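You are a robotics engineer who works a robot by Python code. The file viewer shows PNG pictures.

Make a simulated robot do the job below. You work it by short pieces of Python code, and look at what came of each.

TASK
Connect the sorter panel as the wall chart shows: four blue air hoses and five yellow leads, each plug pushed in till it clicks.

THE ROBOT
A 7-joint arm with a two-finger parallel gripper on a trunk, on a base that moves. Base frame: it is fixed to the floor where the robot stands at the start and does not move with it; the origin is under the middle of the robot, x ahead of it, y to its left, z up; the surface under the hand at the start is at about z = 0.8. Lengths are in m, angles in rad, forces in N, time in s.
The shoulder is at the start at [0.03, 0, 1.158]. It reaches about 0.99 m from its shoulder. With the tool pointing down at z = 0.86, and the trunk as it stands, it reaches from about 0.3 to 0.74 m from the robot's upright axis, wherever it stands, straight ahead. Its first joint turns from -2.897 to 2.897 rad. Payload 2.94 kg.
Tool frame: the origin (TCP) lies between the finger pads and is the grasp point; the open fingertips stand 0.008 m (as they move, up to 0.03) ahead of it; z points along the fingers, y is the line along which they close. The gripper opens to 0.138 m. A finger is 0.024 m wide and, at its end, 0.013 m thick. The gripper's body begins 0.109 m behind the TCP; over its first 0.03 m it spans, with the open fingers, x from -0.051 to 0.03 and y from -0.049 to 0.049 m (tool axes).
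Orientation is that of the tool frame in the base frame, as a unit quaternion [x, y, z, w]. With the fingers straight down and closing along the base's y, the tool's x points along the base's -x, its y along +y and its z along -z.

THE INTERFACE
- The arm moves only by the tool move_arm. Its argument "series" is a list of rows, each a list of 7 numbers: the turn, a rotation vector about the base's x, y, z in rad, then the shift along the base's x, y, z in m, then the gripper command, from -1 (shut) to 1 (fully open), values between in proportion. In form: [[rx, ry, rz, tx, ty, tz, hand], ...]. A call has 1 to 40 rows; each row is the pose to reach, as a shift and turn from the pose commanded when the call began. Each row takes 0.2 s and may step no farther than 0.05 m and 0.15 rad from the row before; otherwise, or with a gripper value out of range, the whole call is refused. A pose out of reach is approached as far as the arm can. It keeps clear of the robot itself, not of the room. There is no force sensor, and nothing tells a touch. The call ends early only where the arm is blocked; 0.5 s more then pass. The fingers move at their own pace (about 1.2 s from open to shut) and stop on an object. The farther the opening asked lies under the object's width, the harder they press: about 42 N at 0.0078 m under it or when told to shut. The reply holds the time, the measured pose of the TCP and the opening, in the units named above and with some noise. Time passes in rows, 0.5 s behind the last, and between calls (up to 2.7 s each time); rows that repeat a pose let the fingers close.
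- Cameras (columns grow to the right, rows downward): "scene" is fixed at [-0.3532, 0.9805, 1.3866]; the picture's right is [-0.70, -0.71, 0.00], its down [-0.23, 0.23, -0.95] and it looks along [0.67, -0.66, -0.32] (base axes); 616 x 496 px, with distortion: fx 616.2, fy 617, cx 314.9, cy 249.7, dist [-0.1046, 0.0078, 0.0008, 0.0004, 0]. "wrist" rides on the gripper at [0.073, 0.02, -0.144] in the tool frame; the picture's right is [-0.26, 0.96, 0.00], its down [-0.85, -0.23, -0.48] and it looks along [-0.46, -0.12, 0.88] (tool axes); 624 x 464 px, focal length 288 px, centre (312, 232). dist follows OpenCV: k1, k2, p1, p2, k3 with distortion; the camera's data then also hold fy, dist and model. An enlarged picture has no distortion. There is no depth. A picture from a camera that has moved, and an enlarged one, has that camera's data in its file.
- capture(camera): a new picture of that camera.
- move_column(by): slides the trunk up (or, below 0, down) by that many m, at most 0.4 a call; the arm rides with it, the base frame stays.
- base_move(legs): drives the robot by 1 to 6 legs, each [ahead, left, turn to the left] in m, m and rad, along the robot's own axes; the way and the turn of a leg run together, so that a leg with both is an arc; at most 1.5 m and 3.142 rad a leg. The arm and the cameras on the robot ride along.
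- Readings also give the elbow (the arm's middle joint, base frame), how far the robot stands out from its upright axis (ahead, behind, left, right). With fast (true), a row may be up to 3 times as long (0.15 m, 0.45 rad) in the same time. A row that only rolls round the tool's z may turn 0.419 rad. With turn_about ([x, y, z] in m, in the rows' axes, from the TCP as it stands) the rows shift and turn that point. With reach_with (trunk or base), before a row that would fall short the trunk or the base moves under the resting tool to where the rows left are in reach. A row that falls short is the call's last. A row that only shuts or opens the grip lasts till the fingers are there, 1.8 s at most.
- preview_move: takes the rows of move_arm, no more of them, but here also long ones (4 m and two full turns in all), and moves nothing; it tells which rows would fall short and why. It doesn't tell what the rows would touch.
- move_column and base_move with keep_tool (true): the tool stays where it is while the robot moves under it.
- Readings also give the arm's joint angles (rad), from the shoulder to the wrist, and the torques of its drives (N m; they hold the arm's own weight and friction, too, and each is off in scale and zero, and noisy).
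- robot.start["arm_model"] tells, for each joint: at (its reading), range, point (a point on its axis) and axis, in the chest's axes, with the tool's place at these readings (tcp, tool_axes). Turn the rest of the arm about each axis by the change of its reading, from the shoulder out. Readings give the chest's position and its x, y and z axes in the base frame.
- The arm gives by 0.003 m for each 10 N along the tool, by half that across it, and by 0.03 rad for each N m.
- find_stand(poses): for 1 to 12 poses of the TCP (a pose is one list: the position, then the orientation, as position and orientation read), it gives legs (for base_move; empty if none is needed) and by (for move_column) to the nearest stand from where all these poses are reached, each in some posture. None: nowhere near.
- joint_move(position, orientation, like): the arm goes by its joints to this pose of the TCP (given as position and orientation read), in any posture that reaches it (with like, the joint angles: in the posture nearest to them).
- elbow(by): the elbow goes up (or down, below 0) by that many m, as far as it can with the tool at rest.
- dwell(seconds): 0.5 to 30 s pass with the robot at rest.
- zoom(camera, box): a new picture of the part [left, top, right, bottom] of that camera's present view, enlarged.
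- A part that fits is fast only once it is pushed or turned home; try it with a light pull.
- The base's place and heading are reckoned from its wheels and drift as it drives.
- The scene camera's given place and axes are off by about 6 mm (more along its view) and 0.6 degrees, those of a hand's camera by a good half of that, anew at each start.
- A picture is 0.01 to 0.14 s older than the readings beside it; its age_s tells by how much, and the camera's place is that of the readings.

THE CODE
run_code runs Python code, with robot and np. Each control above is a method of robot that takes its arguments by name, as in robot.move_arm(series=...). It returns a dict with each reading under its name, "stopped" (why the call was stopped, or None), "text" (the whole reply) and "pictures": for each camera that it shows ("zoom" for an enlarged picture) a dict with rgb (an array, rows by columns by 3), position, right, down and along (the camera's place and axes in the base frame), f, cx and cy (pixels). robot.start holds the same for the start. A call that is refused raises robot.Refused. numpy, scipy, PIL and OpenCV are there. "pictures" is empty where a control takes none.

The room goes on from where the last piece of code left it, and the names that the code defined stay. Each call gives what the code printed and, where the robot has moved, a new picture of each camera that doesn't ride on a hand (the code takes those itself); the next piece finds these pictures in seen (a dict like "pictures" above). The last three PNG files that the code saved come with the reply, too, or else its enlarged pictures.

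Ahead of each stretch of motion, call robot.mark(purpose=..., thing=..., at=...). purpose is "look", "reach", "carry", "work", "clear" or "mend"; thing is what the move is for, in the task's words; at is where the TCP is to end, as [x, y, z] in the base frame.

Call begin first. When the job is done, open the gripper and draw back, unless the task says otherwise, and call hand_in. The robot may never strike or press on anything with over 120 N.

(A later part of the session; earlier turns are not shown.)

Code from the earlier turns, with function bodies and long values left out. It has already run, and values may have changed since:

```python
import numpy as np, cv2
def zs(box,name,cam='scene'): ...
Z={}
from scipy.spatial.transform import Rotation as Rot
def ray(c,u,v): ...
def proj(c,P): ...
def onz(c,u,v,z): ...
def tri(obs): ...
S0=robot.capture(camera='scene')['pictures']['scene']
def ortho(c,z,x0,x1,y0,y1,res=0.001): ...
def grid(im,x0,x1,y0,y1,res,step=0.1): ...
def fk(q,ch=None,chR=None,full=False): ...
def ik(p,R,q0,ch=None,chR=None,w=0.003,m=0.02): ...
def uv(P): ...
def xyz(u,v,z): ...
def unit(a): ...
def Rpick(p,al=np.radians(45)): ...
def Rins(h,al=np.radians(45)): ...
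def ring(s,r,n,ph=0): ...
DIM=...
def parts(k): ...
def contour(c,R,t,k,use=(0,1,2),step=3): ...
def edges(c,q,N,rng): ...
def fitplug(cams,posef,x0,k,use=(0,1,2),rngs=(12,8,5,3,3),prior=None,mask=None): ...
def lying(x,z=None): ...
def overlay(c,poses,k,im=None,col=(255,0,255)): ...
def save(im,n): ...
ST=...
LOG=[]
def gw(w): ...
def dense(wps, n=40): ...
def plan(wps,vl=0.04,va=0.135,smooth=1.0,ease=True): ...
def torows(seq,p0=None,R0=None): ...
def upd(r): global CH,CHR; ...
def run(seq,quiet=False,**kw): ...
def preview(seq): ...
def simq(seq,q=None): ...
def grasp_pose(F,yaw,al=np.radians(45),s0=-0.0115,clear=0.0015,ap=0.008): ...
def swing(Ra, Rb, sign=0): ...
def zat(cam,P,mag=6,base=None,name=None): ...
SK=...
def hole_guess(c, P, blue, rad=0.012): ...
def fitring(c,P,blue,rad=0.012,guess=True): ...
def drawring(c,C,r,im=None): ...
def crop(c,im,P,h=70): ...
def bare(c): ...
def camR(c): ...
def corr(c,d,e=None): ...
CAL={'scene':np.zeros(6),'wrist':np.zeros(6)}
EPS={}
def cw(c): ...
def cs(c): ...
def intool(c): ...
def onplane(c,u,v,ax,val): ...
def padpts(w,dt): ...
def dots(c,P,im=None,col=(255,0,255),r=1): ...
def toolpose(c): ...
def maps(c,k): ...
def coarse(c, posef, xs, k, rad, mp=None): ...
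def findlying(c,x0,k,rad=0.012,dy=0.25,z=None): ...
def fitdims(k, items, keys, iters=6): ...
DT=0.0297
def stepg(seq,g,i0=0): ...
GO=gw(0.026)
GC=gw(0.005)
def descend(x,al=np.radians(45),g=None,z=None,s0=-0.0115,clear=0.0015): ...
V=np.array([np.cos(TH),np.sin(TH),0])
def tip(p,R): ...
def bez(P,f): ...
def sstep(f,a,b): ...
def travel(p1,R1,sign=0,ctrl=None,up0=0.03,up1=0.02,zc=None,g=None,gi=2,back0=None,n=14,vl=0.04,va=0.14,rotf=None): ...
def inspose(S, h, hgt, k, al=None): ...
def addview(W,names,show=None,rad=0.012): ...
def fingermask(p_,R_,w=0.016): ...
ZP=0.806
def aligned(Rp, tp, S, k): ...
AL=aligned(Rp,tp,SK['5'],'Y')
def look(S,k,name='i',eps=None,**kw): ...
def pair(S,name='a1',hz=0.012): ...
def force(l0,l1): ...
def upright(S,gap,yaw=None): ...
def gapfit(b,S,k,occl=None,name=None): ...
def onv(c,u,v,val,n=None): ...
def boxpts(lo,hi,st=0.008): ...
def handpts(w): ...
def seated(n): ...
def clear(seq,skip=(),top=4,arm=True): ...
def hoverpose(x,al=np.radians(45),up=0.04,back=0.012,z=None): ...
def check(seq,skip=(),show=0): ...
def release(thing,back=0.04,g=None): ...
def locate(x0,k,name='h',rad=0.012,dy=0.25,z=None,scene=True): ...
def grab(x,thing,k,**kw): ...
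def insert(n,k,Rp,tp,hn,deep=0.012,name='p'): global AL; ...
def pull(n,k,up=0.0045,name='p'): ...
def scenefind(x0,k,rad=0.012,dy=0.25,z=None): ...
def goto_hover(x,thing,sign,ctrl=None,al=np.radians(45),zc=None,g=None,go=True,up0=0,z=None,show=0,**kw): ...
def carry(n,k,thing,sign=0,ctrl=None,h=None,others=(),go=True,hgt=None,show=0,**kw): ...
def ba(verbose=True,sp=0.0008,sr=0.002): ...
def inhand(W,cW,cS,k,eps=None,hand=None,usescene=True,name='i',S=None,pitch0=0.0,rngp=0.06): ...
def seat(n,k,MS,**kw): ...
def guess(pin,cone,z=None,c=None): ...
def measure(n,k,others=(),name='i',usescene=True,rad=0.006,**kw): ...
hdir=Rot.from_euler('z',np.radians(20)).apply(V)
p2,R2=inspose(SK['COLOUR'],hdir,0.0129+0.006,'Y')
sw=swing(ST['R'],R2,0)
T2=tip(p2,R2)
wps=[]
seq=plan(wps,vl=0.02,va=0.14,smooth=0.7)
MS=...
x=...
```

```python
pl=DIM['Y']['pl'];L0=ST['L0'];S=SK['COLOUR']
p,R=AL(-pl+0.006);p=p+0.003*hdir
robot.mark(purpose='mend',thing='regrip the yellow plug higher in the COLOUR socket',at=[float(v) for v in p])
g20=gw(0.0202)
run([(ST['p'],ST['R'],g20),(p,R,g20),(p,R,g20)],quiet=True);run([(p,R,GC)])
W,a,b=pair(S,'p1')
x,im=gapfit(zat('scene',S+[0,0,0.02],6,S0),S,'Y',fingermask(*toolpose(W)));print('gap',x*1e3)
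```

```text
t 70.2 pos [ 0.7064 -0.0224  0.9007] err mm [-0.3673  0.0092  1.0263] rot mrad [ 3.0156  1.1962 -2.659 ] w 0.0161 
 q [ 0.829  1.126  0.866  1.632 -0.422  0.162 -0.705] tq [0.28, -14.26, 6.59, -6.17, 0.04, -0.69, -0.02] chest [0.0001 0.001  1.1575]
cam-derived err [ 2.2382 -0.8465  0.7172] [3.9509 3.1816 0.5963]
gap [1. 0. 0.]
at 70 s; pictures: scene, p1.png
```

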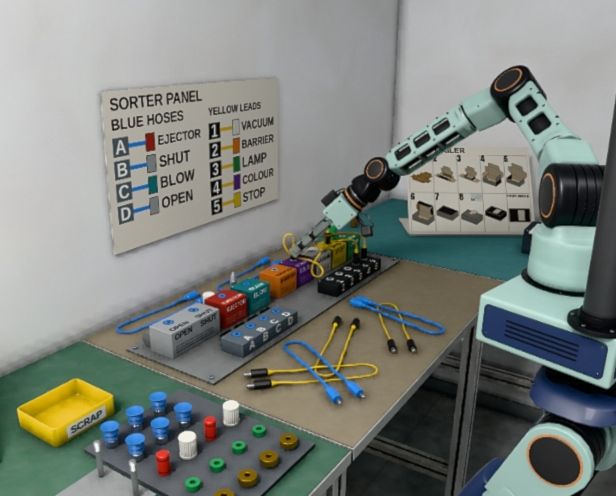

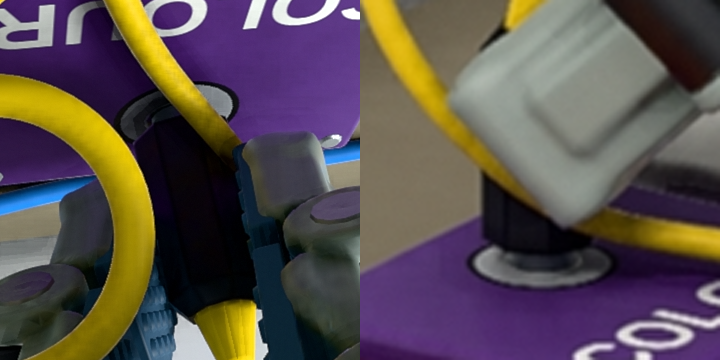

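```python
pb,Rb=ST['p'].copy(),ST['R'].copy();gap0=0.0042
AL=lambda h:(pb+[0,0,h+pl-gap0],Rb)
robot.mark(purpose='work',thing='push the plug home in socket COLOUR',at=[float(v) for v in AL(-pl)[0]])
run([(*AL(-pl+d),GC) for d in(0.001,-0.003,-0.007,-0.010,-0.012)],quiet=True);print(force(L0,LOG[-1]));W,a,b=pair(S,'p1')
d=pull('COLOUR','Y',up=0.005)
```

```text
[ 0.214  -2.3138 16.5013]
cam-derived err [-1.0668 -1.3291 11.6201] [ 10.9333 -13.4793  -3.4383]
cam-derived err [ 0.1914  0.0695 -4.6901] [-0.4197  8.2759 -1.2583]
pull force [ 0.5561  0.8246 -7.3185] tool above seat mm 0.3
at 72 s; pictures: scene, p1.png, p2.png
```

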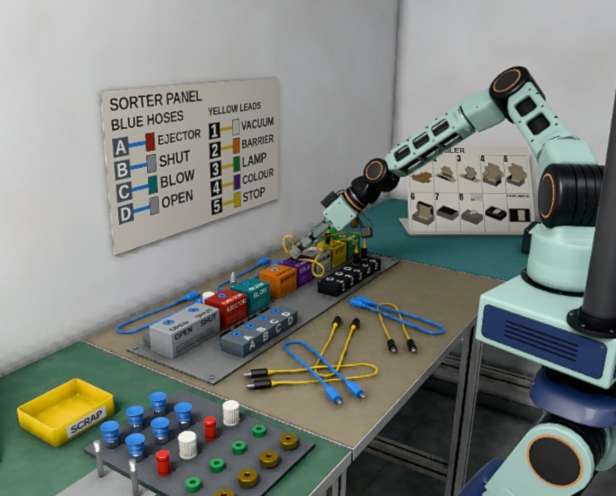

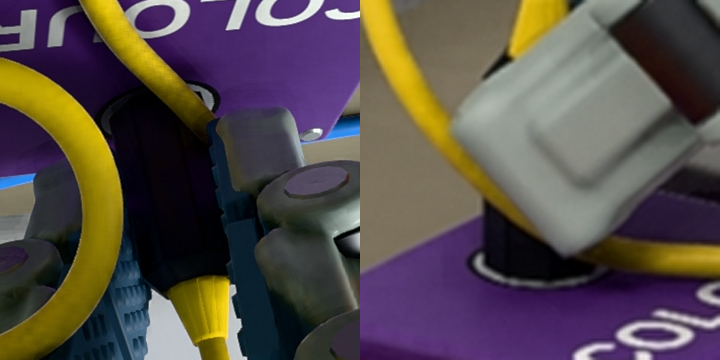

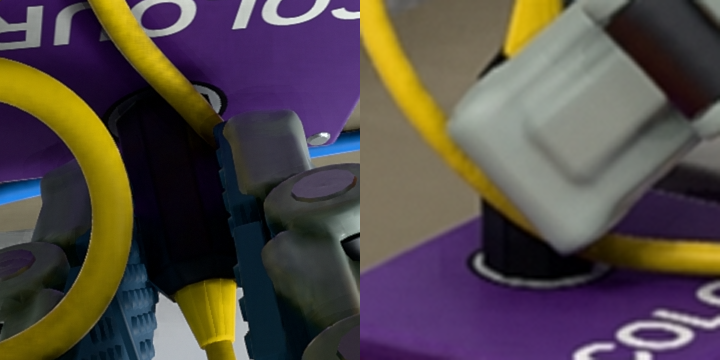

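```python
seated('COLOUR')
DIM['B']=dict(ap=0.009,L=0.028,L2=0.032,pr=0.003,pl=0.013,c0=0.0058,c1=0.004,cl=0.041)
chb=corr(Z['hb'],CAL['wrist'],EPS[5]);ZB=0.8065
xa=guess((197,138),(365,470),ZB,chb);xb=guess((312,38),(510,345),ZB,chb)
xa,e,sc=findlying(chb,xa,'B',0.003,0.07,ZB);print(xa,e,sc);xb,e,sc=findlying(chb,xb,'B',0.003,0.07,ZB);print(xb,e,sc)
c2=cs(zat('scene',np.array([0.27,0.29,ZB]),6,S0))
xc=guess((402,396),(350,330),ZB,cs(Z['c']));xd=guess((492,372),(431,311),ZB,cs(Z['c']))
xc,e,sc=findlying(c2,xc,'B',0.006,0.2,ZB);print(xc,e,sc);xd,e,sc=findlying(c2,xd,'B',0.006,0.2,ZB);print(xd,e,sc)
pf=lambda x:lying(x,ZB)
items=[[[chb],pf,xa,(0,1)],[[c2],pf,xc,(0,1,2)],[[c2],pf,xd,(0,1,2)]]
fitdims('B',items,['ap','L','L2','pr','pl','c0','c1'])
xa,xc,xd=[i[2] for i in items];xb,e=fitplug([chb],pf,xb,'B',use=(0,1));print(xa,xb,xc,xd)
save(overlay(chb,[pf(xa),pf(xb)],'B'),'a1');save(overlay(c2,[pf(xc),pf(xd)],'B'),'a2')
```

```text
[ 0.5275 -0.016   0.0406] 0.26251940720478084 1.4490585327148438
[ 0.528  -0.0391  0.1495] 0.8519176278122667 0.9999606609344482
[0.2665 0.309  2.7152] 0.41891522648778984 1.5095908641815186
[0.2512 0.2685 2.8494] 1.6782066580763184 1.5324499607086182
{'ap': np.float64(7.94), 'L': np.float64(28.08), 'L2': np.float64(30.66), 'pr': np.float64(2.99), 'pl': np.float64(12.18), 'c0': np.float64(5.06), 'c1': np.float64(3.74), 'cl': 41.0} 0.230982616361015
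[ 0.5276 -0.0172  0.04  ] [ 0.5289 -0.0385  0.108 ] [0.2656 0.3102 2.7487] [0.2509 0.2683 2.8374]
at 72 s; pictures: a1.png, a2.png
```

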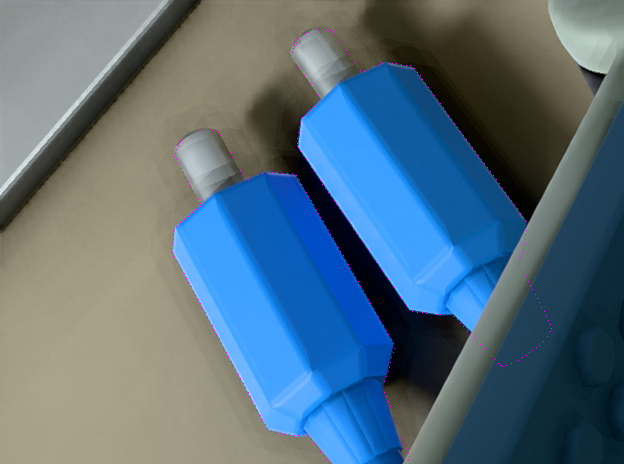

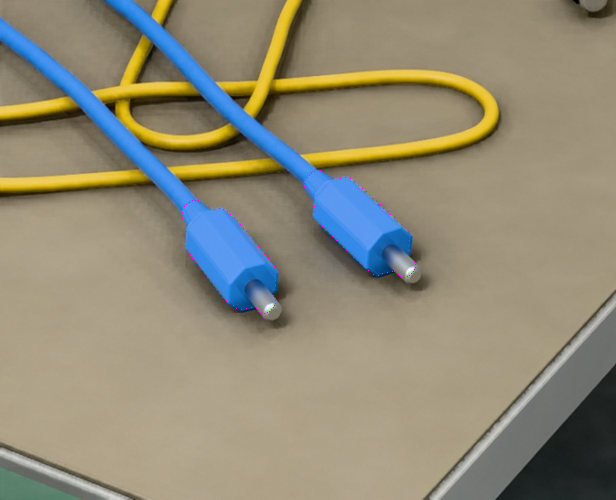

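```python
seated('COLOUR');DIM['B'].update(pl=0.0125)
release('plug seated in the COLOUR socket',back=0.05)
zs([255,190,425,320],'a1');print(uv(tip(ST['p'],ST['R'])))
XH=xb.copy();XH[2]=0.09
ctrl=[xyz(-0.2,0.60,1.02),xyz(-0.17,0.48,1.03),xyz(-0.17,0.45,0.92)]
for sg in(1,-1): goto_hover(XH,'',sg,ctrl,go=False,show=5,back=0.04)
```

```text
[-0.1906  0.6689  0.9148]
roll 3.49
28 rows; max ik err mm 13.74 max dq 0.10 end q [ 1.49  1.61  1.2   2.55  0.5  -1.04  1.27]
[[ 0.957   1.0073  0.9267  1.7705 -0.3766  0.1778 -0.668   0.0042]
 [ 1.0933  0.7544  0.9669  2.0111 -0.0124  0.1107 -0.2625  0.0055]
 [ 1.2826  0.625   1.0881  2.2385  0.3292  0.0051  0.0794  0.0055]
 [ 1.4476  0.7091  1.2275  2.4321  0.5954 -0.2209  0.3939  0.0077]
 [ 1.4929  1.0538  1.2654  2.5456  0.6581 -0.5982  0.7702  3.8553]
 [ 1.4832  1.4979  1.2072  2.5456  0.5395 -0.9594  1.1946 13.6324]]
clear: finger-plugCOLOUR 36.5@0, finger-table 41.5@27, finger-rearY 53.6@0, finger-black 88.5@27
would fall short: row 23, 24, 25, 26, 27, 28 (row 23: joint 4 at its end (1 is at the shoulder); short by 0.013 m and 0.14 rad; the last pose is in reach with the trunk moved by 0.05 m; with reach_with the robot looks for a place from which the rows are in reach)
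roll -2.79
23 rows; max ik err mm 13.52 max dq 0.21 end q [ 0.02  0.72 -0.24  2.55 -0.42 -0.93 -2.98]
[[ 0.9666  1.0091  0.9398  1.7756 -0.4374  0.182  -0.7419  0.0027]
 [ 1.1935  0.7713  1.0793  2.07   -0.6967  0.117  -1.0417  0.0053]
 [ 1.2466  0.506   0.989   2.3374 -0.9439 -0.1254 -1.353   0.0272]
 [ 0.7857  0.4042  0.4424  2.5317 -0.6241 -0.4785 -2.2629  0.0382]
 [ 0.2652  0.6369 -0.0297  2.5456 -0.4216 -0.8113 -2.982  13.5192]]
clear: finger-plugCOLOUR 38.3@0, finger-table 41.5@22, finger-rearY 56.6@0, finger-black 87.3@0
would fall short: row 19, 20, 21, 22, 23 (row 19: joint 4 at its end (1 is at the shoulder); short by 0.015 m and 0.14 rad; the last pose is in reach with the trunk moved by 0.05 m; with reach_with the robot looks for a place from which the rows are in reach)
at 74 s; pictures: scene, a1.png
```

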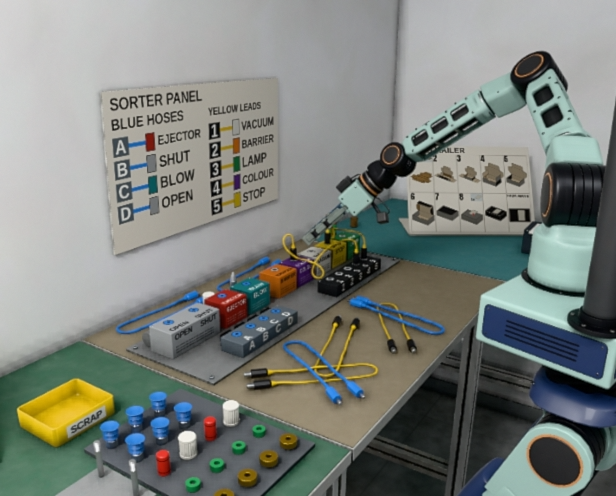

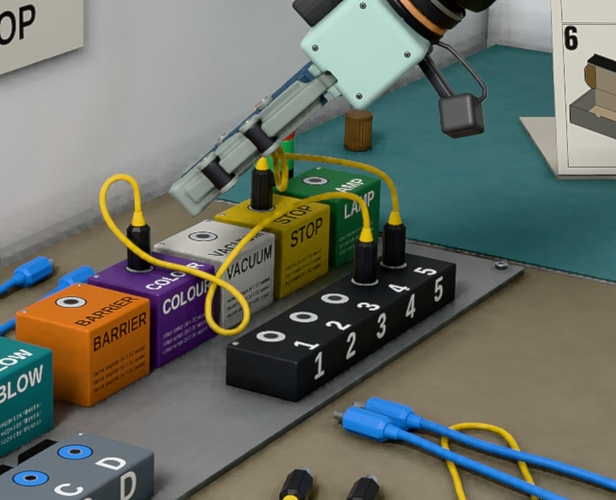

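```python
robot.mark(purpose='reach',thing='first plug of the blue hose for B-SHUT',at=[float(v) for v in hoverpose(XH)[2]])
r=robot.move_column(by=0.05);upd(r);ST['p']=ST['p']+[0,0,0.05];print(r['text'])
W=robot.capture(camera='wrist')['pictures']['wrist'];p_,R_=toolpose(W);print('cam-derived err',uv(p_-ST['p'])*1e3)
ctrl=[xyz(-0.19,0.58,1.03),xyz(-0.17,0.48,0.98),xyz(-0.17,0.46,0.9)]
for sg in(1,-1): goto_hover(XH,'',sg,ctrl,go=False,show=5,back=0.03,up=0.03)
```

```text
t: 75.1
position: [0.6777, -0.0417, 0.9864]
orientation: [-0.264, 0.885, 0.112, 0.368]
width: 0.0258
joint angles: [0.942, 1.038, 0.925, 1.74, -0.4, 0.183, -0.728]
joint torques: [0.53, -14.07, 7.09, -6.14, 0.18, -0.66, 0.04]
elbow: [0.2381, -0.2424, 1.3716]
trunk travel left (down, up): [-0.429, 0.025]
robot x, y, heading: [-0.0, -0.0011, 0.001]
stands out: [0.717, 0.283, 0.283, 0.318]
chest position: [-0.0001, -0.0, 1.2083]
chest axes: [[1.0, 0.0, 0.0], [0.0, 1.0, 0.0], [0.0, 0.0, 1.0]]
cam-derived err [ 0.8563 -0.7392  0.5607]
roll 3.49
28 rows; max ik err mm 0.01 max dq 0.08 end q [ 1.55  1.85  1.07  2.47  0.31 -1.08  1.13]
[[ 0.9532  1.0135  0.9191  1.7688 -0.3648  0.1719 -0.6841  0.0041]
 [ 1.0734  0.822   0.9248  2.0409 -0.0199  0.0299 -0.3093  0.0054]
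 [ 1.2194  0.8012  1.0015  2.2631  0.2812 -0.1526  0.0007  0.0049]
 [ 1.3546  0.9971  1.092   2.419   0.4674 -0.4298  0.3073  0.0075]
 [ 1.4486  1.3619  1.1188  2.4912  0.4706 -0.7629  0.6677  0.0093]
 [ 1.5324  1.7688  1.0831  2.4824  0.3466 -1.034   1.0525  0.0081]]
clear: finger-table 31.5@27, finger-plugCOLOUR 71.4@0, finger-plate 75.8@27, finger-black 76.6@27
every row is in reach
roll -2.79
23 rows; max ik err mm 0.03 max dq 0.17 end q [-0.04  0.95 -0.26  2.47 -0.33 -1.1  -2.98]
[[ 0.9624  1.0158  0.9308  1.7749 -0.4263  0.1741 -0.7578  0.0028]
 [ 1.1001  0.7907  0.9277  2.1017 -0.7123 -0.0112 -1.0515  0.0072]
 [ 0.8651  0.5766  0.5429  2.3475 -0.7618 -0.3676 -1.5553  0.0302]
 [ 0.5114  0.6483  0.1568  2.479  -0.5395 -0.7034 -2.3655  0.018 ]
 [ 0.1466  0.8798 -0.1167  2.4838 -0.352  -1.0178 -2.982   0.0153]]
clear: finger-table 31.5@22, finger-plugCOLOUR 73.4@0, finger-plate 75.8@22, finger-black 76.6@22
every row is in reach
at 75 s; pictures: scene
```

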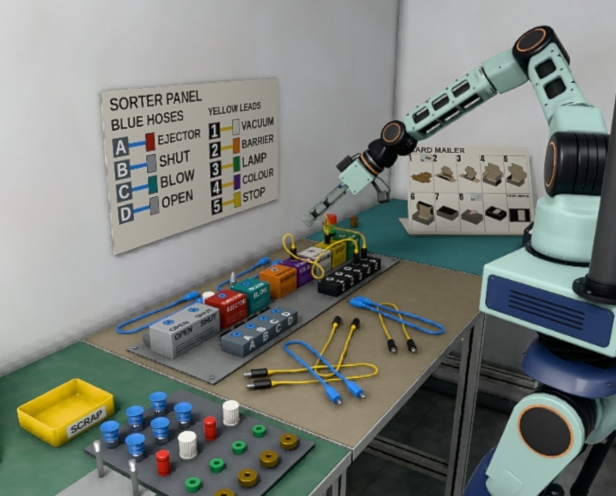

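```python
XH=xa.copy()
if goto_hover(XH,'first plug of the blue hose for B-SHUT',-1,ctrl,back=0.032,up=0.03,g=gw(0.012)):
    X=locate(XH,'B',rad=0.005,dy=0.07)
    c=cw(zat('wrist',np.r_[XH[:2],ZP]-[0.04,0.01,0],3.5,ST['W'],'a1'))
```

```text
roll -2.76
22 rows; max ik err mm 0.03 max dq 0.17 end q [-0.11  0.95 -0.2   2.5  -0.17 -1.1  -2.98]
clear: finger-table 31.5@21, finger-plugCOLOUR 73.8@0, finger-plate 73.9@21, finger-black 77.9@21
every row is in reach
t 80.0 pos [ 0.4649 -0.0215  0.8611] err mm [ 1.759  -1.6756  2.1136] rot mrad [5.7546 1.4704 3.4991] w 0.0117 
 q [-0.218  0.965 -0.304  2.496 -0.201 -1.105 -2.871] tq [0.2, -11.31, -2.48, 0.36, 0.2, -1.04, 0.03] chest [-0.0001 -0.      1.2087]
cam-derived err [ 0.0272  0.7529 -1.1313] [3.2928 1.0536 1.5617]
wrist [ 0.5269 -0.0168  0.066 ] 0.24 1.28
scene [ 0.5281 -0.018   0.1011] 0.60 1.29
at 80 s; pictures: scene, h.png, a1.png
```

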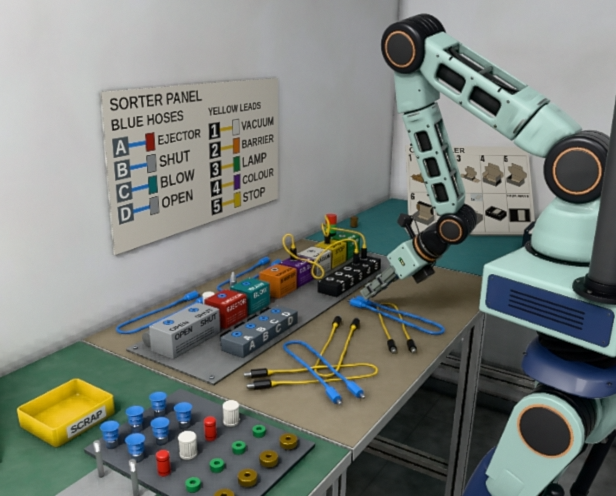

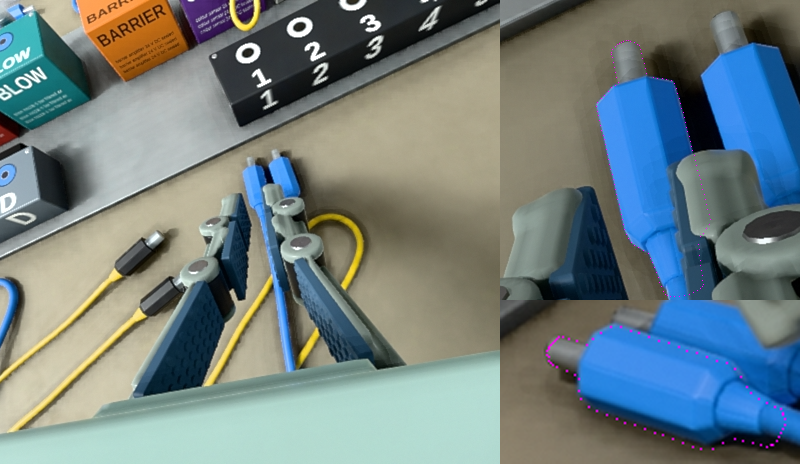

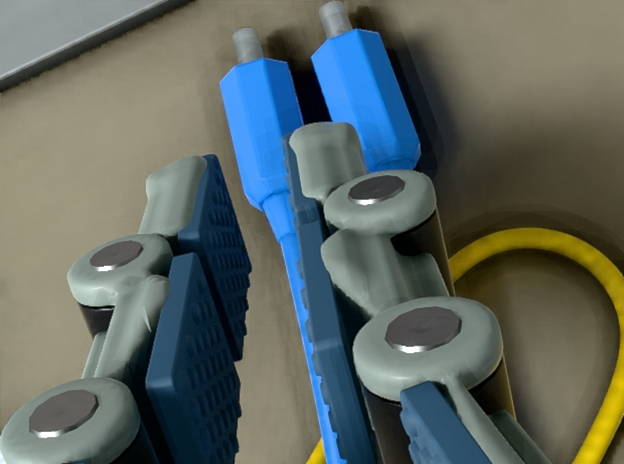

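```python
X=np.array([0.527,-0.0168,0.055]);pg,Rg=grasp_pose(np.r_[X[:2],ZP],X[2],s0=-0.014);pd=np.array([np.cos(X[2]),np.sin(X[2]),0])
pp=pg-0.032*pd+[0,0,0.004]
seq=stepg(plan([(pp+[0,0,0.012],Rg,0),(pp,Rg,0)],vl=0.012,smooth=0.4),ST['g'])
robot.mark(purpose='work',thing='part the two ends of the blue hose to make room for the finger',at=[float(v) for v in pp])
run(seq);run([(pp,Rg,gw(0.054))],quiet=True)
X=locate(X,'B',rad=0.005,dy=0.14)
```

```text
t 81.4 pos [ 0.4608 -0.0217  0.8335] err mm [ 0.6998 -1.2168  0.5136] rot mrad [ 1.5928 -3.0628  4.075 ] w 0.0117 
 q [-0.346  1.103 -0.408  2.461 -0.202 -1.196 -2.74 ] tq [0.25, -10.94, -2.96, 0.44, 0.45, -1.03, -0.03] chest [0.0002 0.0001 1.2062]
cam-derived err [ 1.1321  1.1551 -1.0493] [ 1.5766 -5.4105  4.3291]
wrist [ 0.5276 -0.0161  0.0637] 0.17 1.57
scene [ 0.5282 -0.0183 -0.0128] 0.94 0.68
at 82 s; pictures: scene, h.png
```

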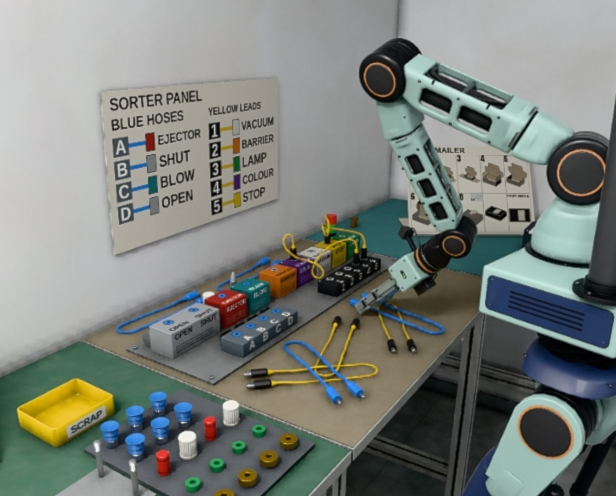

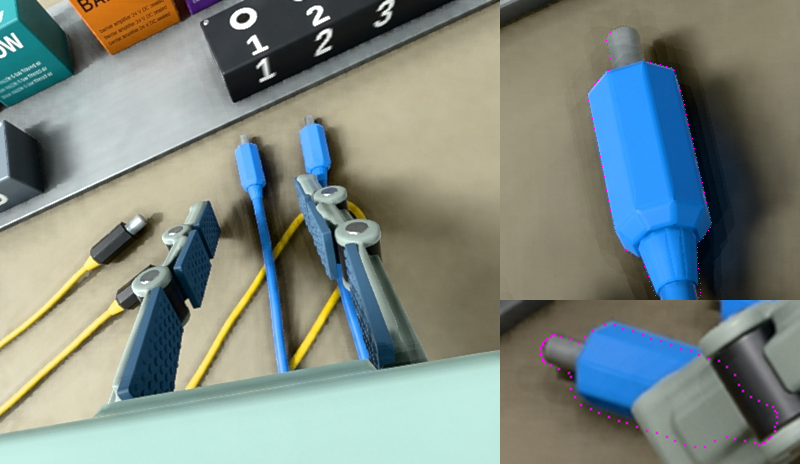

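```python
S0_=-0.014
def closeon(k):
    r=run([(ST['p'],ST['R'],GC)],quiet=True)
    W=robot.capture(camera='wrist')['pictures']['wrist'];p_,R_=toolpose(W);print('grip width',r['width'],'cam-derived err',uv(p_-ST['p'])*1e3)
    c=zat('wrist',p_+R_@ST['hand'][1]-0.01*R_@ST['hand'][0][:,0],6,W);ST['gimg']=overlay(intool(c),[ST['hand']],k);ST['gc']=c
    return r['width']
def grab(x,thing,k,s0=None,**kw):
    seq=descend(x,s0=S0_ if s0 is None else s0,**kw);c=clear(seq[-3:],arm=False,top=3)
    robot.mark(purpose='reach',thing=thing,at=[float(v) for v in seq[-1][0]])
    run(seq,quiet=True);return closeon(k)
X=np.array([0.527,-0.0163,0.062]);pg,Rg=grasp_pose(np.r_[X[:2],ZP+0.0005],X[2],s0=S0_)
Rp,tp=lying(np.r_[X,ZP+0.001]);ST['hand']=(Rg.T@Rp,Rg.T@(tp-pg))
seq=[(ST['p'],Rg,GO)]+stepg(plan([(pg-0.012*pd+[0,0,0.004],Rg,0),(pg,Rg,0)],vl=0.01,smooth=0.4),GO)
robot.mark(purpose='reach',thing='first plug of the blue hose for B-SHUT',at=[float(v) for v in pg])
run(seq,quiet=True);w=closeon('B');save(ST['gimg'],'g')
if 0.0145<w<0.0175: MS=carry('B','B','first plug of the blue hose to socket B',+1,ctrl=[xyz(-0.12,0.49,0.93),xyz(0.08,0.53,0.95),xyz(0.14,0.59,0.92)],others=['C','D','A'],show=6)
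```

```text
grip width 0.0158 cam-derived err [-0.4417  0.6701 -0.2557]
roll 3.02
26 rows; max ik err mm 0.01 max dq 0.10 end q [-0.21  0.91  0.47  2.15  0.62 -0.83 -0.53]
[[-0.4071  1.071  -0.4759  2.3985 -0.2483 -1.0947 -2.6411  0.004 ]
 [-0.3561  0.6932 -0.2679  2.5197 -0.1193 -0.844  -2.1466  0.0056]
 [-0.4119  0.6008  0.0243  2.4358  0.3324 -0.6872 -1.6243  0.0043]
 [-0.3677  0.7027  0.2657  2.2582  0.6333 -0.692  -1.1014  0.0046]
 [-0.2136  0.8934  0.4644  2.16    0.6358 -0.8174 -0.5522  0.0056]]
clear: finger-table 15.8@0, finger-manifold 26.9@25, finger-plate 42.5@0, finger-black 48.3@0
every row is in reach
t 90.4 pos [0.5206 0.2698 0.8899] err mm [ 0.6162  0.5783 -0.0626] rot mrad [ 0.7621  4.2739 -1.09  ] w 0.0162 
 q [-0.216  0.913  0.463  2.15   0.63  -0.824 -0.531] tq [0.14, -12.84, 2.27, -4.95, -0.46, -0.84, -0.03] chest [-0.0005  0.0007  1.2073]
cam-derived err [ 0.2444  0.8256 -0.2721] [ 1.6112  4.0908 -1.5128]
B [ 1.4102 -1.101 ] 0.0097 0.03 0.86 True
C [ 1.3311 -1.0653] 0.0097 0.04 0.90 True
D [ 1.2254 -0.9339] 0.0097 0.03 0.87 True
A [ 1.4518 -0.9947] 0.0097 0.06 0.84 True
eps [-0.4654  0.1927  0.0613 -0.9256 -0.0123 -0.1075]
in-hand change: wrist only [-0.433  -0.0804  0.0098 -0.0543  6.7012]  both [-0.8178 -0.224   1.2119 49.2615 12.6359]
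tip-socket (u,v,z) mm [1.4564 0.5276 7.9642] tilt (u,v) mrad [-11.0971  45.4179]
at 90 s; pictures: scene, g.png, w.png, i.png
```

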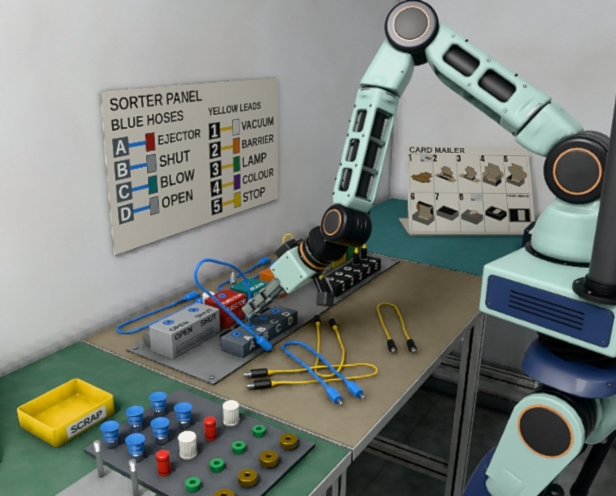

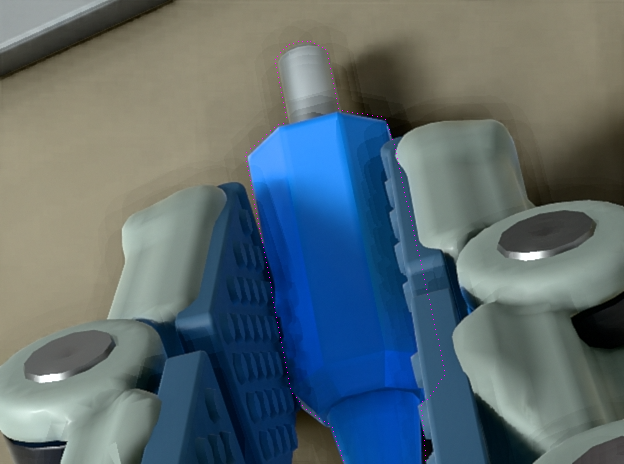

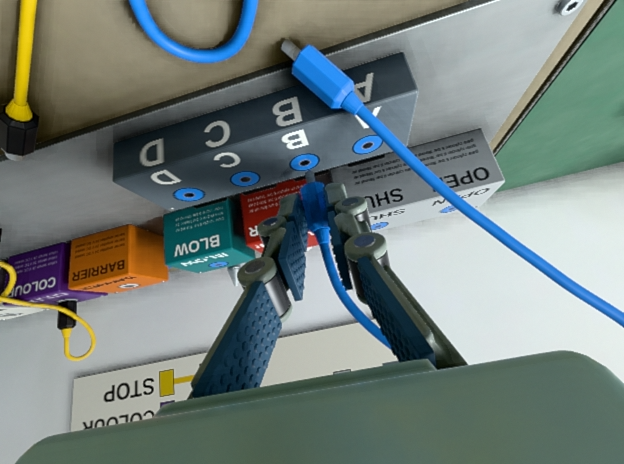

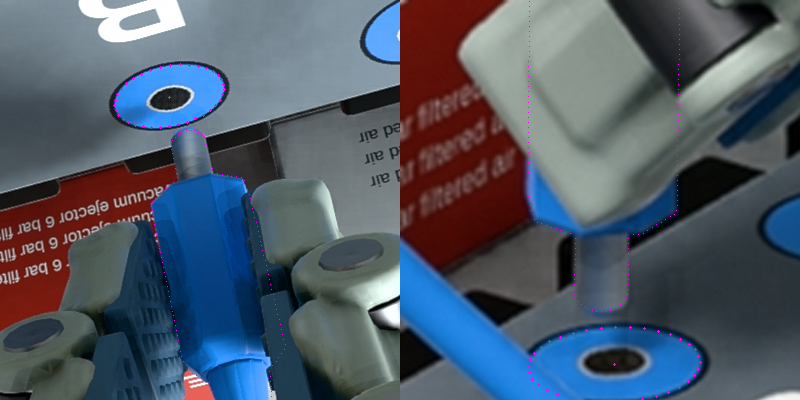

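```python
d=insert('B','B',*MS)
if d<0.003: pull('B','B')
zs([170,235,340,372],'a1');
```

```text
cam-derived err [ 1.8832  0.2081 11.7268] [  5.1259 -26.5428  -1.5081]
push force [ 0.4994  1.8399 13.8794] tool above seat mm -0.3 w 0.0156
cam-derived err [ 0.199   0.8548 -2.8684] [-3.7138  2.5091  0.3846]
pull force [ 0.9362  1.4578 -6.8915] tool above seat mm 1.6
at 94 s; pictures: scene, p1.png, p2.png, a1.png
```

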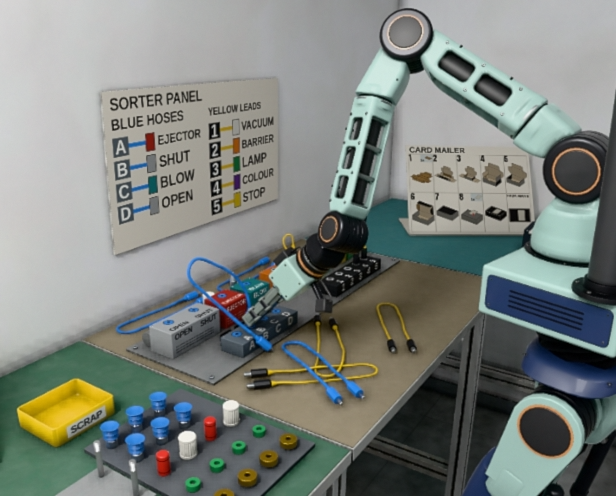

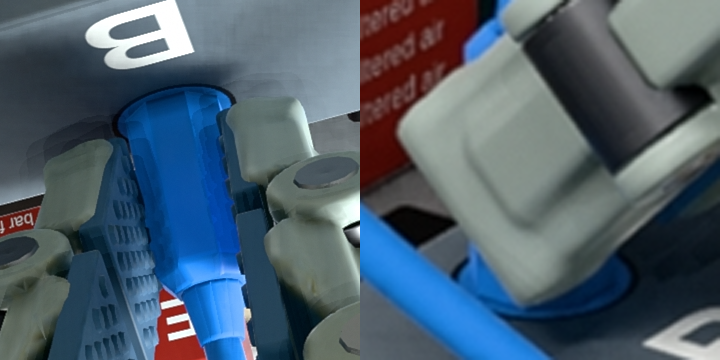

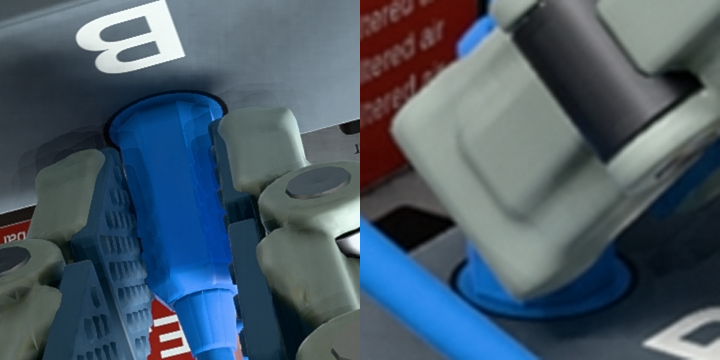

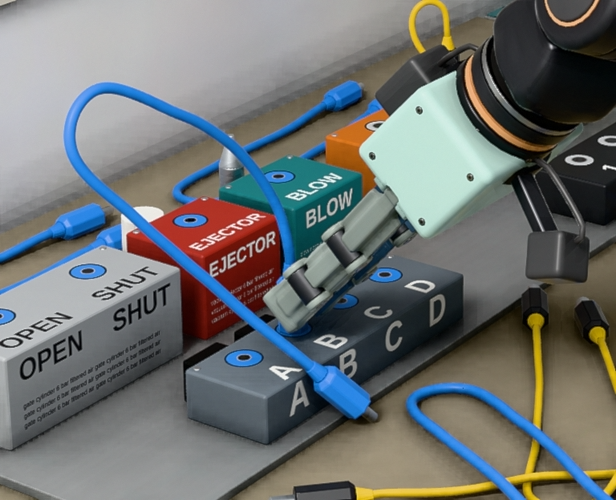

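```python
seated('B');release('plug seated in socket B',back=0.05)
W=robot.capture(camera='wrist')['pictures']['wrist'];save(W['rgb'],'w')
ZS=cs(zs([175,245,315,358],'a1'));ZW=cw(zs([260,20,468,175],'a2','wrist'))
```

```text
at 95 s; pictures: scene, w.png, a1.png, a2.png
```

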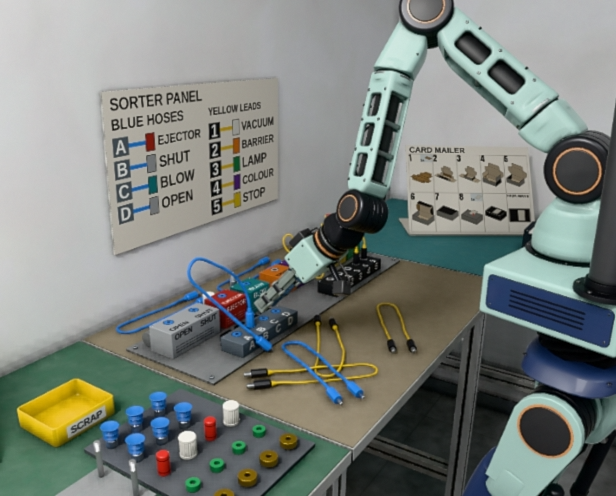

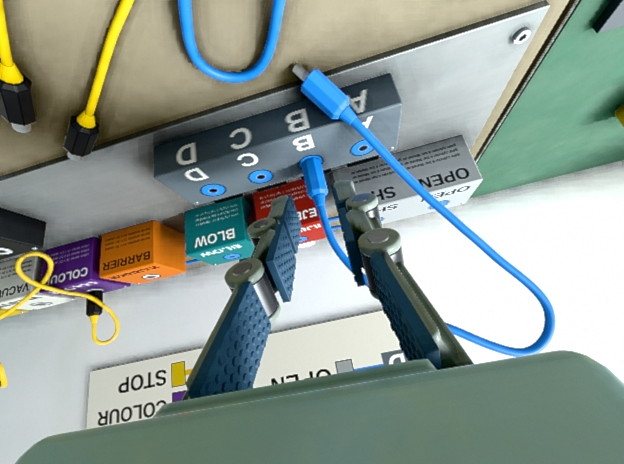

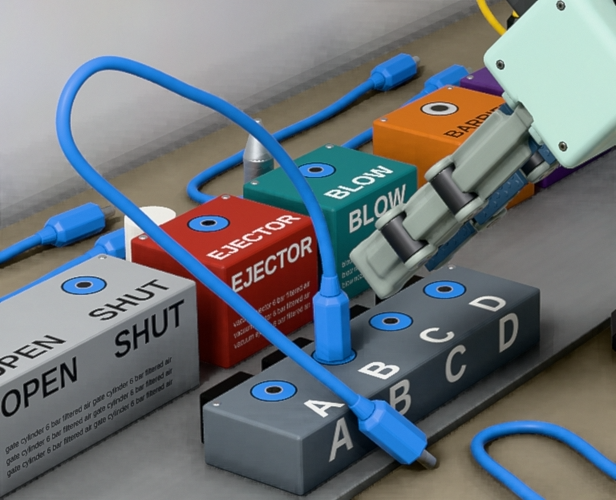

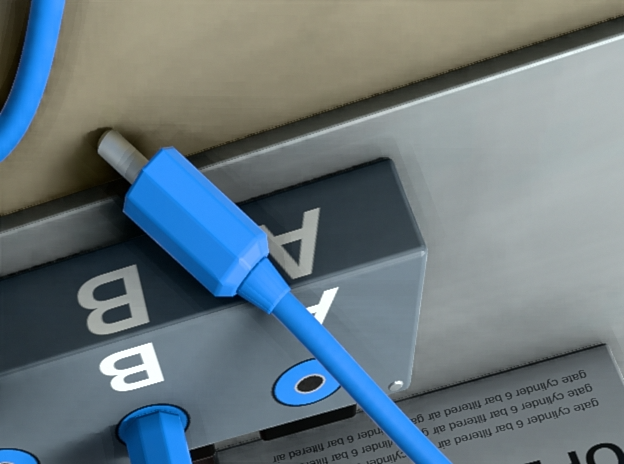

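```python
def frame(a,roll=0):
    a=unit(a);y=unit(np.cross([0,0,1],a)) if abs(a[2])<0.97 else unit(np.cross(V,a))
    return np.c_[a,y,np.cross(a,y)]@Rot.from_euler('x',roll).as_matrix()
def fit3d(cams,F,a,k,rngs=(8,5,4,3,3),mask=None,rolls=(-0.26,0,0.26)):
    R0=frame(a);best=None
    pf=lambda x:(R0@Rot.from_rotvec([0,x[4],x[5]]).as_matrix()@Rot.from_euler('x',x[3]).as_matrix(),np.array(x[:3]))
    for r in rolls:
        x,e=fitplug(cams,pf,np.r_[F,r,0,0],k,rngs=rngs,mask=mask,prior=lambda x:np.r_[(x[:3]-F)/0.003,x[4:]/0.1,(x[3]-r)/1.0])
        if best is None or e<best[0]: best=(e,x)
        print('  roll %.2f -> %.2f res %.2f'%(r,x[3],e))
    R,t=pf(best[1]);print('F',uv(t),'axis',uv(R[:,0]),'roll',best[1][3]);return R,t
def fromclicks(ca,pa,cb,pb,k):
    T,e1=tri([(ca,*pa[0]),(cb,*pb[0])]);C,e2=tri([(ca,*pa[1]),(cb,*pb[1])]);a=unit(T-C);print('tip',uv(T),'cone',uv(C),'len %.4f'%np.linalg.norm(T-C),'err %.4f %.4f'%(e1[0],e2[0]))
    return (T+C)/2+a*(DIM[k]['cl']-DIM[k]['pl'])/2,a
F,a=fromclicks(ZS,[(433,463),(357,404)],ZW,[(105,139),(280,302)],'B')
W=robot.capture(camera='wrist')['pictures']['wrist'];c1=cw(zat('wrist',F-0.012*a,4,W));c2=cs(zat('scene',F-0.012*a,6,S0))
Rq,tq=fit3d([c1,c2,c2],F,a,'B')
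def show2(c1,c2,R,t,k,name='h'):
    P=t-0.012*R[:,0];save(np.concatenate([crop(c1,overlay(c1,[(R,t)],k),P,180),cv2.resize(crop(c2,overlay(c2,[(R,t)],k),P,90),None,fx=2,fy=2,interpolation=cv2.INTER_CUBIC)],1),name)
show2(c1,c2,Rq,tq,'B')
print('bend',uv(tri([(ZS,75,85),(cw(W),541,341)])[0]),tri([(ZS,75,85),(cw(W),541,341)])[1])
zat('wrist',SK['B']+[0,0,0.01],6,W,'a1');
```

```text
tip [0.1495 0.5281 0.8019] cone [0.1784 0.5491 0.839 ] len 0.0515 err 0.0004 0.0015
  roll -0.26 -> -0.48 res 0.34
  roll 0.00 -> 0.31 res 0.33
  roll 0.26 -> 0.31 res 0.32
F [0.156  0.5342 0.8099] axis [-0.5541 -0.4167 -0.7206] roll 0.30784621044417193
bend [0.266  0.6235 1.0004] [0.0006955392275318542, 0.0006955392275320187]
at 95 s; pictures: h.png, a1.png
```

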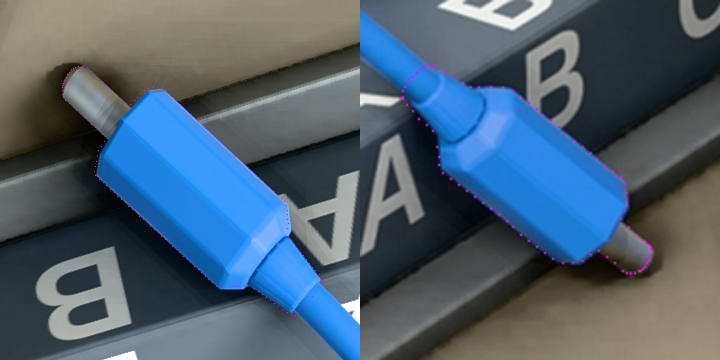

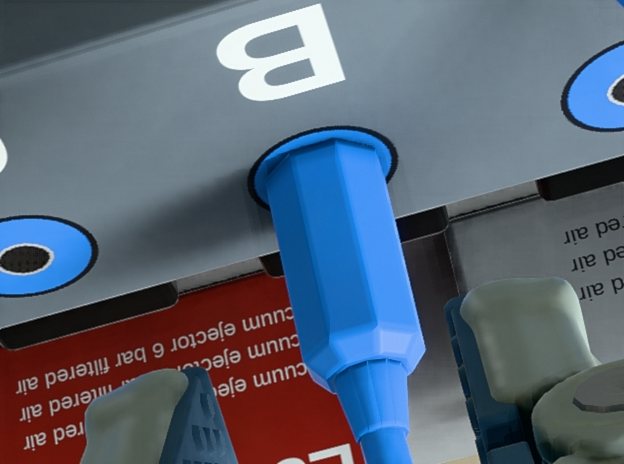

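```python
def grasp3d(R,t,phi,al=np.radians(45),s0=None,t0=-0.002):
    s0=S0_ if s0 is None else s0
    Rr=R@Rot.from_euler('x',phi).as_matrix();a=Rr[:,0];n=-Rr[:,2]
    z=np.cos(al)*n+np.sin(al)*a;x=np.cos(al)*a-np.sin(al)*n;Rg=np.c_[x,np.cross(z,x),z]
    pg=t+s0*a+t0*n-DT*z
    return pg,Rg,(Rg.T@Rr,Rg.T@(t-pg))
def search(R,t,step=np.pi/8,t0=-0.002,al=np.radians(45)):
    for phi in np.arange(-np.pi,np.pi-1e-6,step):
        pg,Rg,h=grasp3d(R,t,phi,al,t0=t0)
        if Rg[2,2]>-0.3: continue
        q,e=ik(pg,Rg,ST['q']);print('phi %.2f'%phi,'z',uv(Rg[:,2]).round(2),'x',uv(Rg[:,0]).round(2),'q',q.round(2),'e %.1f'%(e*1e3),end=' ')
        clear([(pg,Rg,GO),(pg-0.02*Rg[:,2],Rg,GO)],arm=False,top=3)
search(Rq,tq)
```

```text
phi -1.96 z [-0.01 -0.89 -0.46] x [-0.78  0.3  -0.56] q [-0.4   1.68  0.24  0.32  0.    1.99 -1.97] e 102.5 clear: body-rearB -25.3@0, finger-manifold -16.8@1, finger-rearB -14.1@1
phi -1.57 z [ 0.13 -0.75 -0.65] x [-0.92  0.16 -0.37] q [-0.39  1.71  0.13  0.2   0.17  1.95 -1.69] e 46.3 clear: finger-manifold -16.8@0, finger-plugB -3.4@0, finger-plate -3.2@0
phi -1.18 z [ 0.2  -0.54 -0.82] x [-0.98 -0.05 -0.2 ] q [-0.32  1.47  0.23  0.64  0.06  1.58 -1.42] e 0.5 clear: finger-manifold -16.7@0, finger-plugB -7.1@1, finger-plate 2.6@0
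phi -0.79 z [ 0.17 -0.29 -0.94] x [-0.95 -0.3  -0.08] q [-0.3   1.14  0.22  1.24  0.03  1.04 -1.11] e 0.2 clear: finger-manifold -15.6@0, finger-plugB -4.1@0, finger-plate 9.8@0
phi -0.39 z [ 0.05 -0.04 -1.  ] x [-0.84 -0.54 -0.02] q [-0.48  0.96  0.06  1.56  0.03  0.65 -0.74] e 0.1 clear: finger-manifold -13.8@0, finger-plugB 8.3@0, finger-plate 17.4@0
phi 0.00 z [-0.13  0.16 -0.98] x [-0.66 -0.75 -0.04] q [-0.88  0.93 -0.29  1.73  0.11  0.42 -0.33] e 0.1 clear: finger-manifold -7.8@0, finger-plugB 14.2@0, finger-plate 16.0@0
phi 0.39 z [-0.35  0.3  -0.89] x [-0.44 -0.89 -0.13] q [-0.26  1.16  0.76  1.72  1.6  -1.12 -1.94] e 0.1 clear: finger-manifold -3.3@0, finger-plate 8.8@0, finger-table 10.1@0
phi 0.79 z [-0.58  0.35 -0.74] x [-0.21 -0.94 -0.28] q [-0.46  1.27  0.7   1.55  1.59 -1.39 -1.6 ] e 0.1 clear: finger-manifold 1.4@0, finger-plate 2.8@0, finger-table 3.4@0
phi 1.18 z [-0.78  0.3  -0.56] x [-0.01 -0.89 -0.46] q [-0.61  1.48  0.7   1.21  1.59 -1.69 -1.41] e 0.2 clear: finger-manifold -7.7@0, finger-plate -3.1@0, finger-table -1.3@0
phi 1.57 z [-0.92  0.16 -0.37] x [ 0.13 -0.75 -0.65] q [-0.79  1.79  0.81  0.57  1.43 -1.97 -1.43] e 0.5 clear: body-tray -27.0@1, finger-manifold -16.1@0, body-table -10.5@0
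at 95 s; pictures: none, as the robot has not moved
```

```python
def relocate(R,t,k,name='h',usescene=True):
    W=robot.capture(camera='wrist')['pictures']['wrist'];p_,R_=toolpose(W);print('cam-derived err',uv(p_-ST['p'])*1e3);save(W['rgb'],'w')
    P=t-0.012*R[:,0];c1=cw(zat('wrist',P,4,W));c2=cs(zat('scene',P,6,S0));oc=fingermask(p_,R_,(ST['g']+1)/2*0.138)
    pf=lambda x:(R@Rot.from_rotvec(x[3:6]).as_matrix(),t+x[:3])
    sc,_,sh=coarse(c1,pf,[np.zeros(6)],k,40);d=(P-c1['position'])@c1['along']/c1['f'];x0=np.r_[(sh[0]*c1['right']+sh[1]*c1['down'])*d,0,0,0]
    R0,t0=pf(x0);mask=lambda c,M,q:oc(c,M@R0.T+t0)
    x,e=fitplug([c1,c2,c2] if usescene else [c1],pf,x0,k,rngs=(6,4,3,3),mask=mask,prior=lambda x:np.r_[(x[:3]-x0[:3])/0.001,x[3]/0.1,x[4:]/0.02])
    print('shift mm',uv(x[:3])*1e3,'turn',x[3:],'score %.2f'%sc);R,t=pf(x);show2(c1,c2,R,t,k,name);return R,t
PHI=0.76;pg,Rg,h=grasp3d(Rq,tq,PHI,t0=-0.0035);ph=pg-0.03*Rg[:,2]
seq=travel(ph,Rg,0,ctrl=[xyz(0.145,0.51,0.90),xyz(0.195,0.50,0.875)],up0=0,up1=0,vl=0.025)
if check(seq):
    robot.mark(purpose='reach',thing='second plug of the blue hose for B-SHUT',at=[float(v) for v in pg]);run(seq)
    Rq,tq=relocate(Rq,tq,'B')
```

```text
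8 rows; max ik err mm 0.03 max dq 0.25 end q [-0.6   1.14  0.52  1.58  1.78 -1.25 -1.64]
clear: finger-manifold 13.7@7, finger-table 26.9@7, finger-plate 28.4@7, finger-plugB 35.4@0
every row is in reach
t 97.1 pos [0.4565 0.3114 0.867 ] err mm [ 0.356  -0.8634  0.934 ] rot mrad [-2.8187 -2.7415 -1.2251] w 0.0256 
 q [-0.649  1.114  0.456  1.578  1.838 -1.21  -1.651] tq [-0.34, -15.57, 2.36, -5.94, -0.39, -0.85, -0.02] chest [0.0007 0.0006 1.2075]
cam-derived err [0.5669 1.0486 0.6814]
shift mm [ 0.0197 -0.0029  0.0697] turn [-0.0004 -0.0132 -0.0195] score 1.60
at 97 s; pictures: scene, w.png, h.png
```

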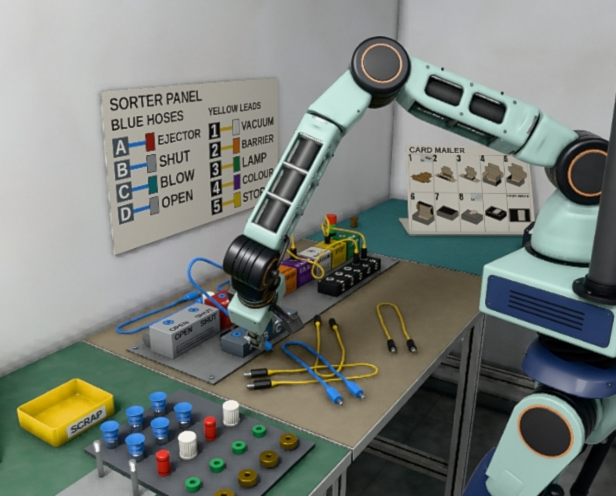

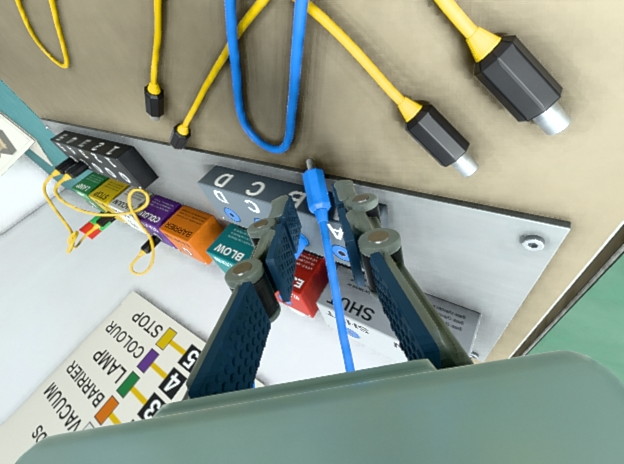

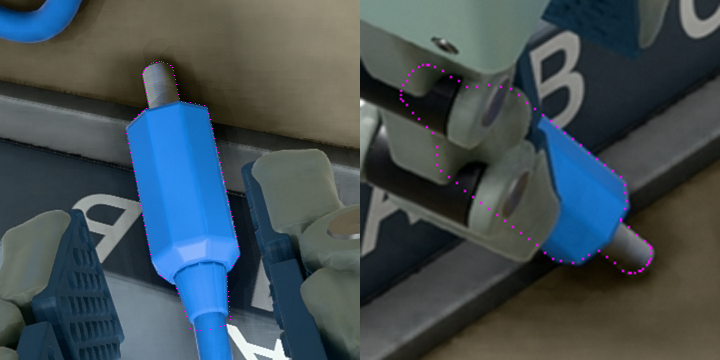

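```python
def grab3d(R,t,phi,thing,k,**kw):
    pg,Rg,ST['hand']=grasp3d(R,t,phi,**kw)
    seq=stepg(plan([(pg-0.014*Rg[:,2],Rg,0),(pg,Rg,0)],vl=0.012,smooth=0.4),ST['g']);clear(seq[-3:],arm=False,top=3)
    robot.mark(purpose='reach',thing=thing,at=[float(v) for v in pg]);run(seq,quiet=True);return closeon(k)
def hd(deg): return Rot.from_euler('z',np.radians(deg)).apply(V)
w=grab3d(Rq,tq,PHI,'second plug of the blue hose for B-SHUT','B',t0=-0.0035);save(ST['gimg'],'g')
if 0.0145<w<0.0178: MS=carry('SHUT','B','second plug of the blue hose to the SHUT socket',0,ctrl=[xyz(0.23,0.52,0.92),xyz(0.28,0.66,0.97),xyz(0.2,0.70,0.94)],h=hd(-12),others=['OPEN','EJECTOR'],back0=xyz(0.008,-0.008,0.025),show=4)
```

```text
clear: finger-manifold 2.3@2, finger-plate 4.3@2, finger-table 4.7@2
grip width 0.0161 cam-derived err [ 0.0685 -0.7853 -0.0929]
roll 0.54
11 rows; max ik err mm 0.03 max dq 0.22 end q [-0.42  0.99  0.4   1.67  1.21 -0.72 -0.9 ]
[[-0.6218  1.1262  0.4506  1.5697  1.8331 -1.1857 -1.6605  0.0018]
 [-0.6182  0.9729  0.4923  1.5406  1.806  -1.1324 -1.5724  0.002 ]
 [-0.4509  0.9485  0.4102  1.6379  1.3901 -0.7562 -1.0928  0.0341]]
clear: finger-manifold 5.4@0, finger-plate 21.4@0, finger-table 22.0@0, finger-rearB 27.5@10
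every row is in reach
t 102.0 pos [0.6152 0.3434 0.9159] err mm [ 1.423  -0.2837  0.1711] rot mrad [ 2.7059 -3.0738  0.4893] w 0.0161 
 q [-0.45   0.981  0.358  1.665  1.229 -0.698 -0.89 ] tq [-0.12, -16.28, 1.53, -8.84, -0.57, -0.76, 0.1] chest [0.0006 0.0006 1.2075]
cam-derived err [0.986  0.8971 0.534 ] [-1.3842  1.6538 -0.2912]
SHUT [ 0.7244 -0.0251] 0.0095 0.06 0.78 True
OPEN [0.466  0.0285] 0.0095 0.03 0.72 True
EJECTOR [ 1.3148 -0.7487] 0.0096 0.03 0.94 True
eps [-0.0289 -0.0081 -0.2246  1.1254  0.5203 -0.3508]
in-hand change: wrist only [ 0.0166  0.0113  0.0171 -0.3001  9.3214]  both [-0.0251  0.0086 -0.0947 -7.575   9.1555]
tip-socket (u,v,z) mm [0.6133 0.6573 8.0092] tilt (u,v) mrad [ -7.1213 -11.4925]
at 102 s; pictures: scene, g.png, w.png, i.png
```

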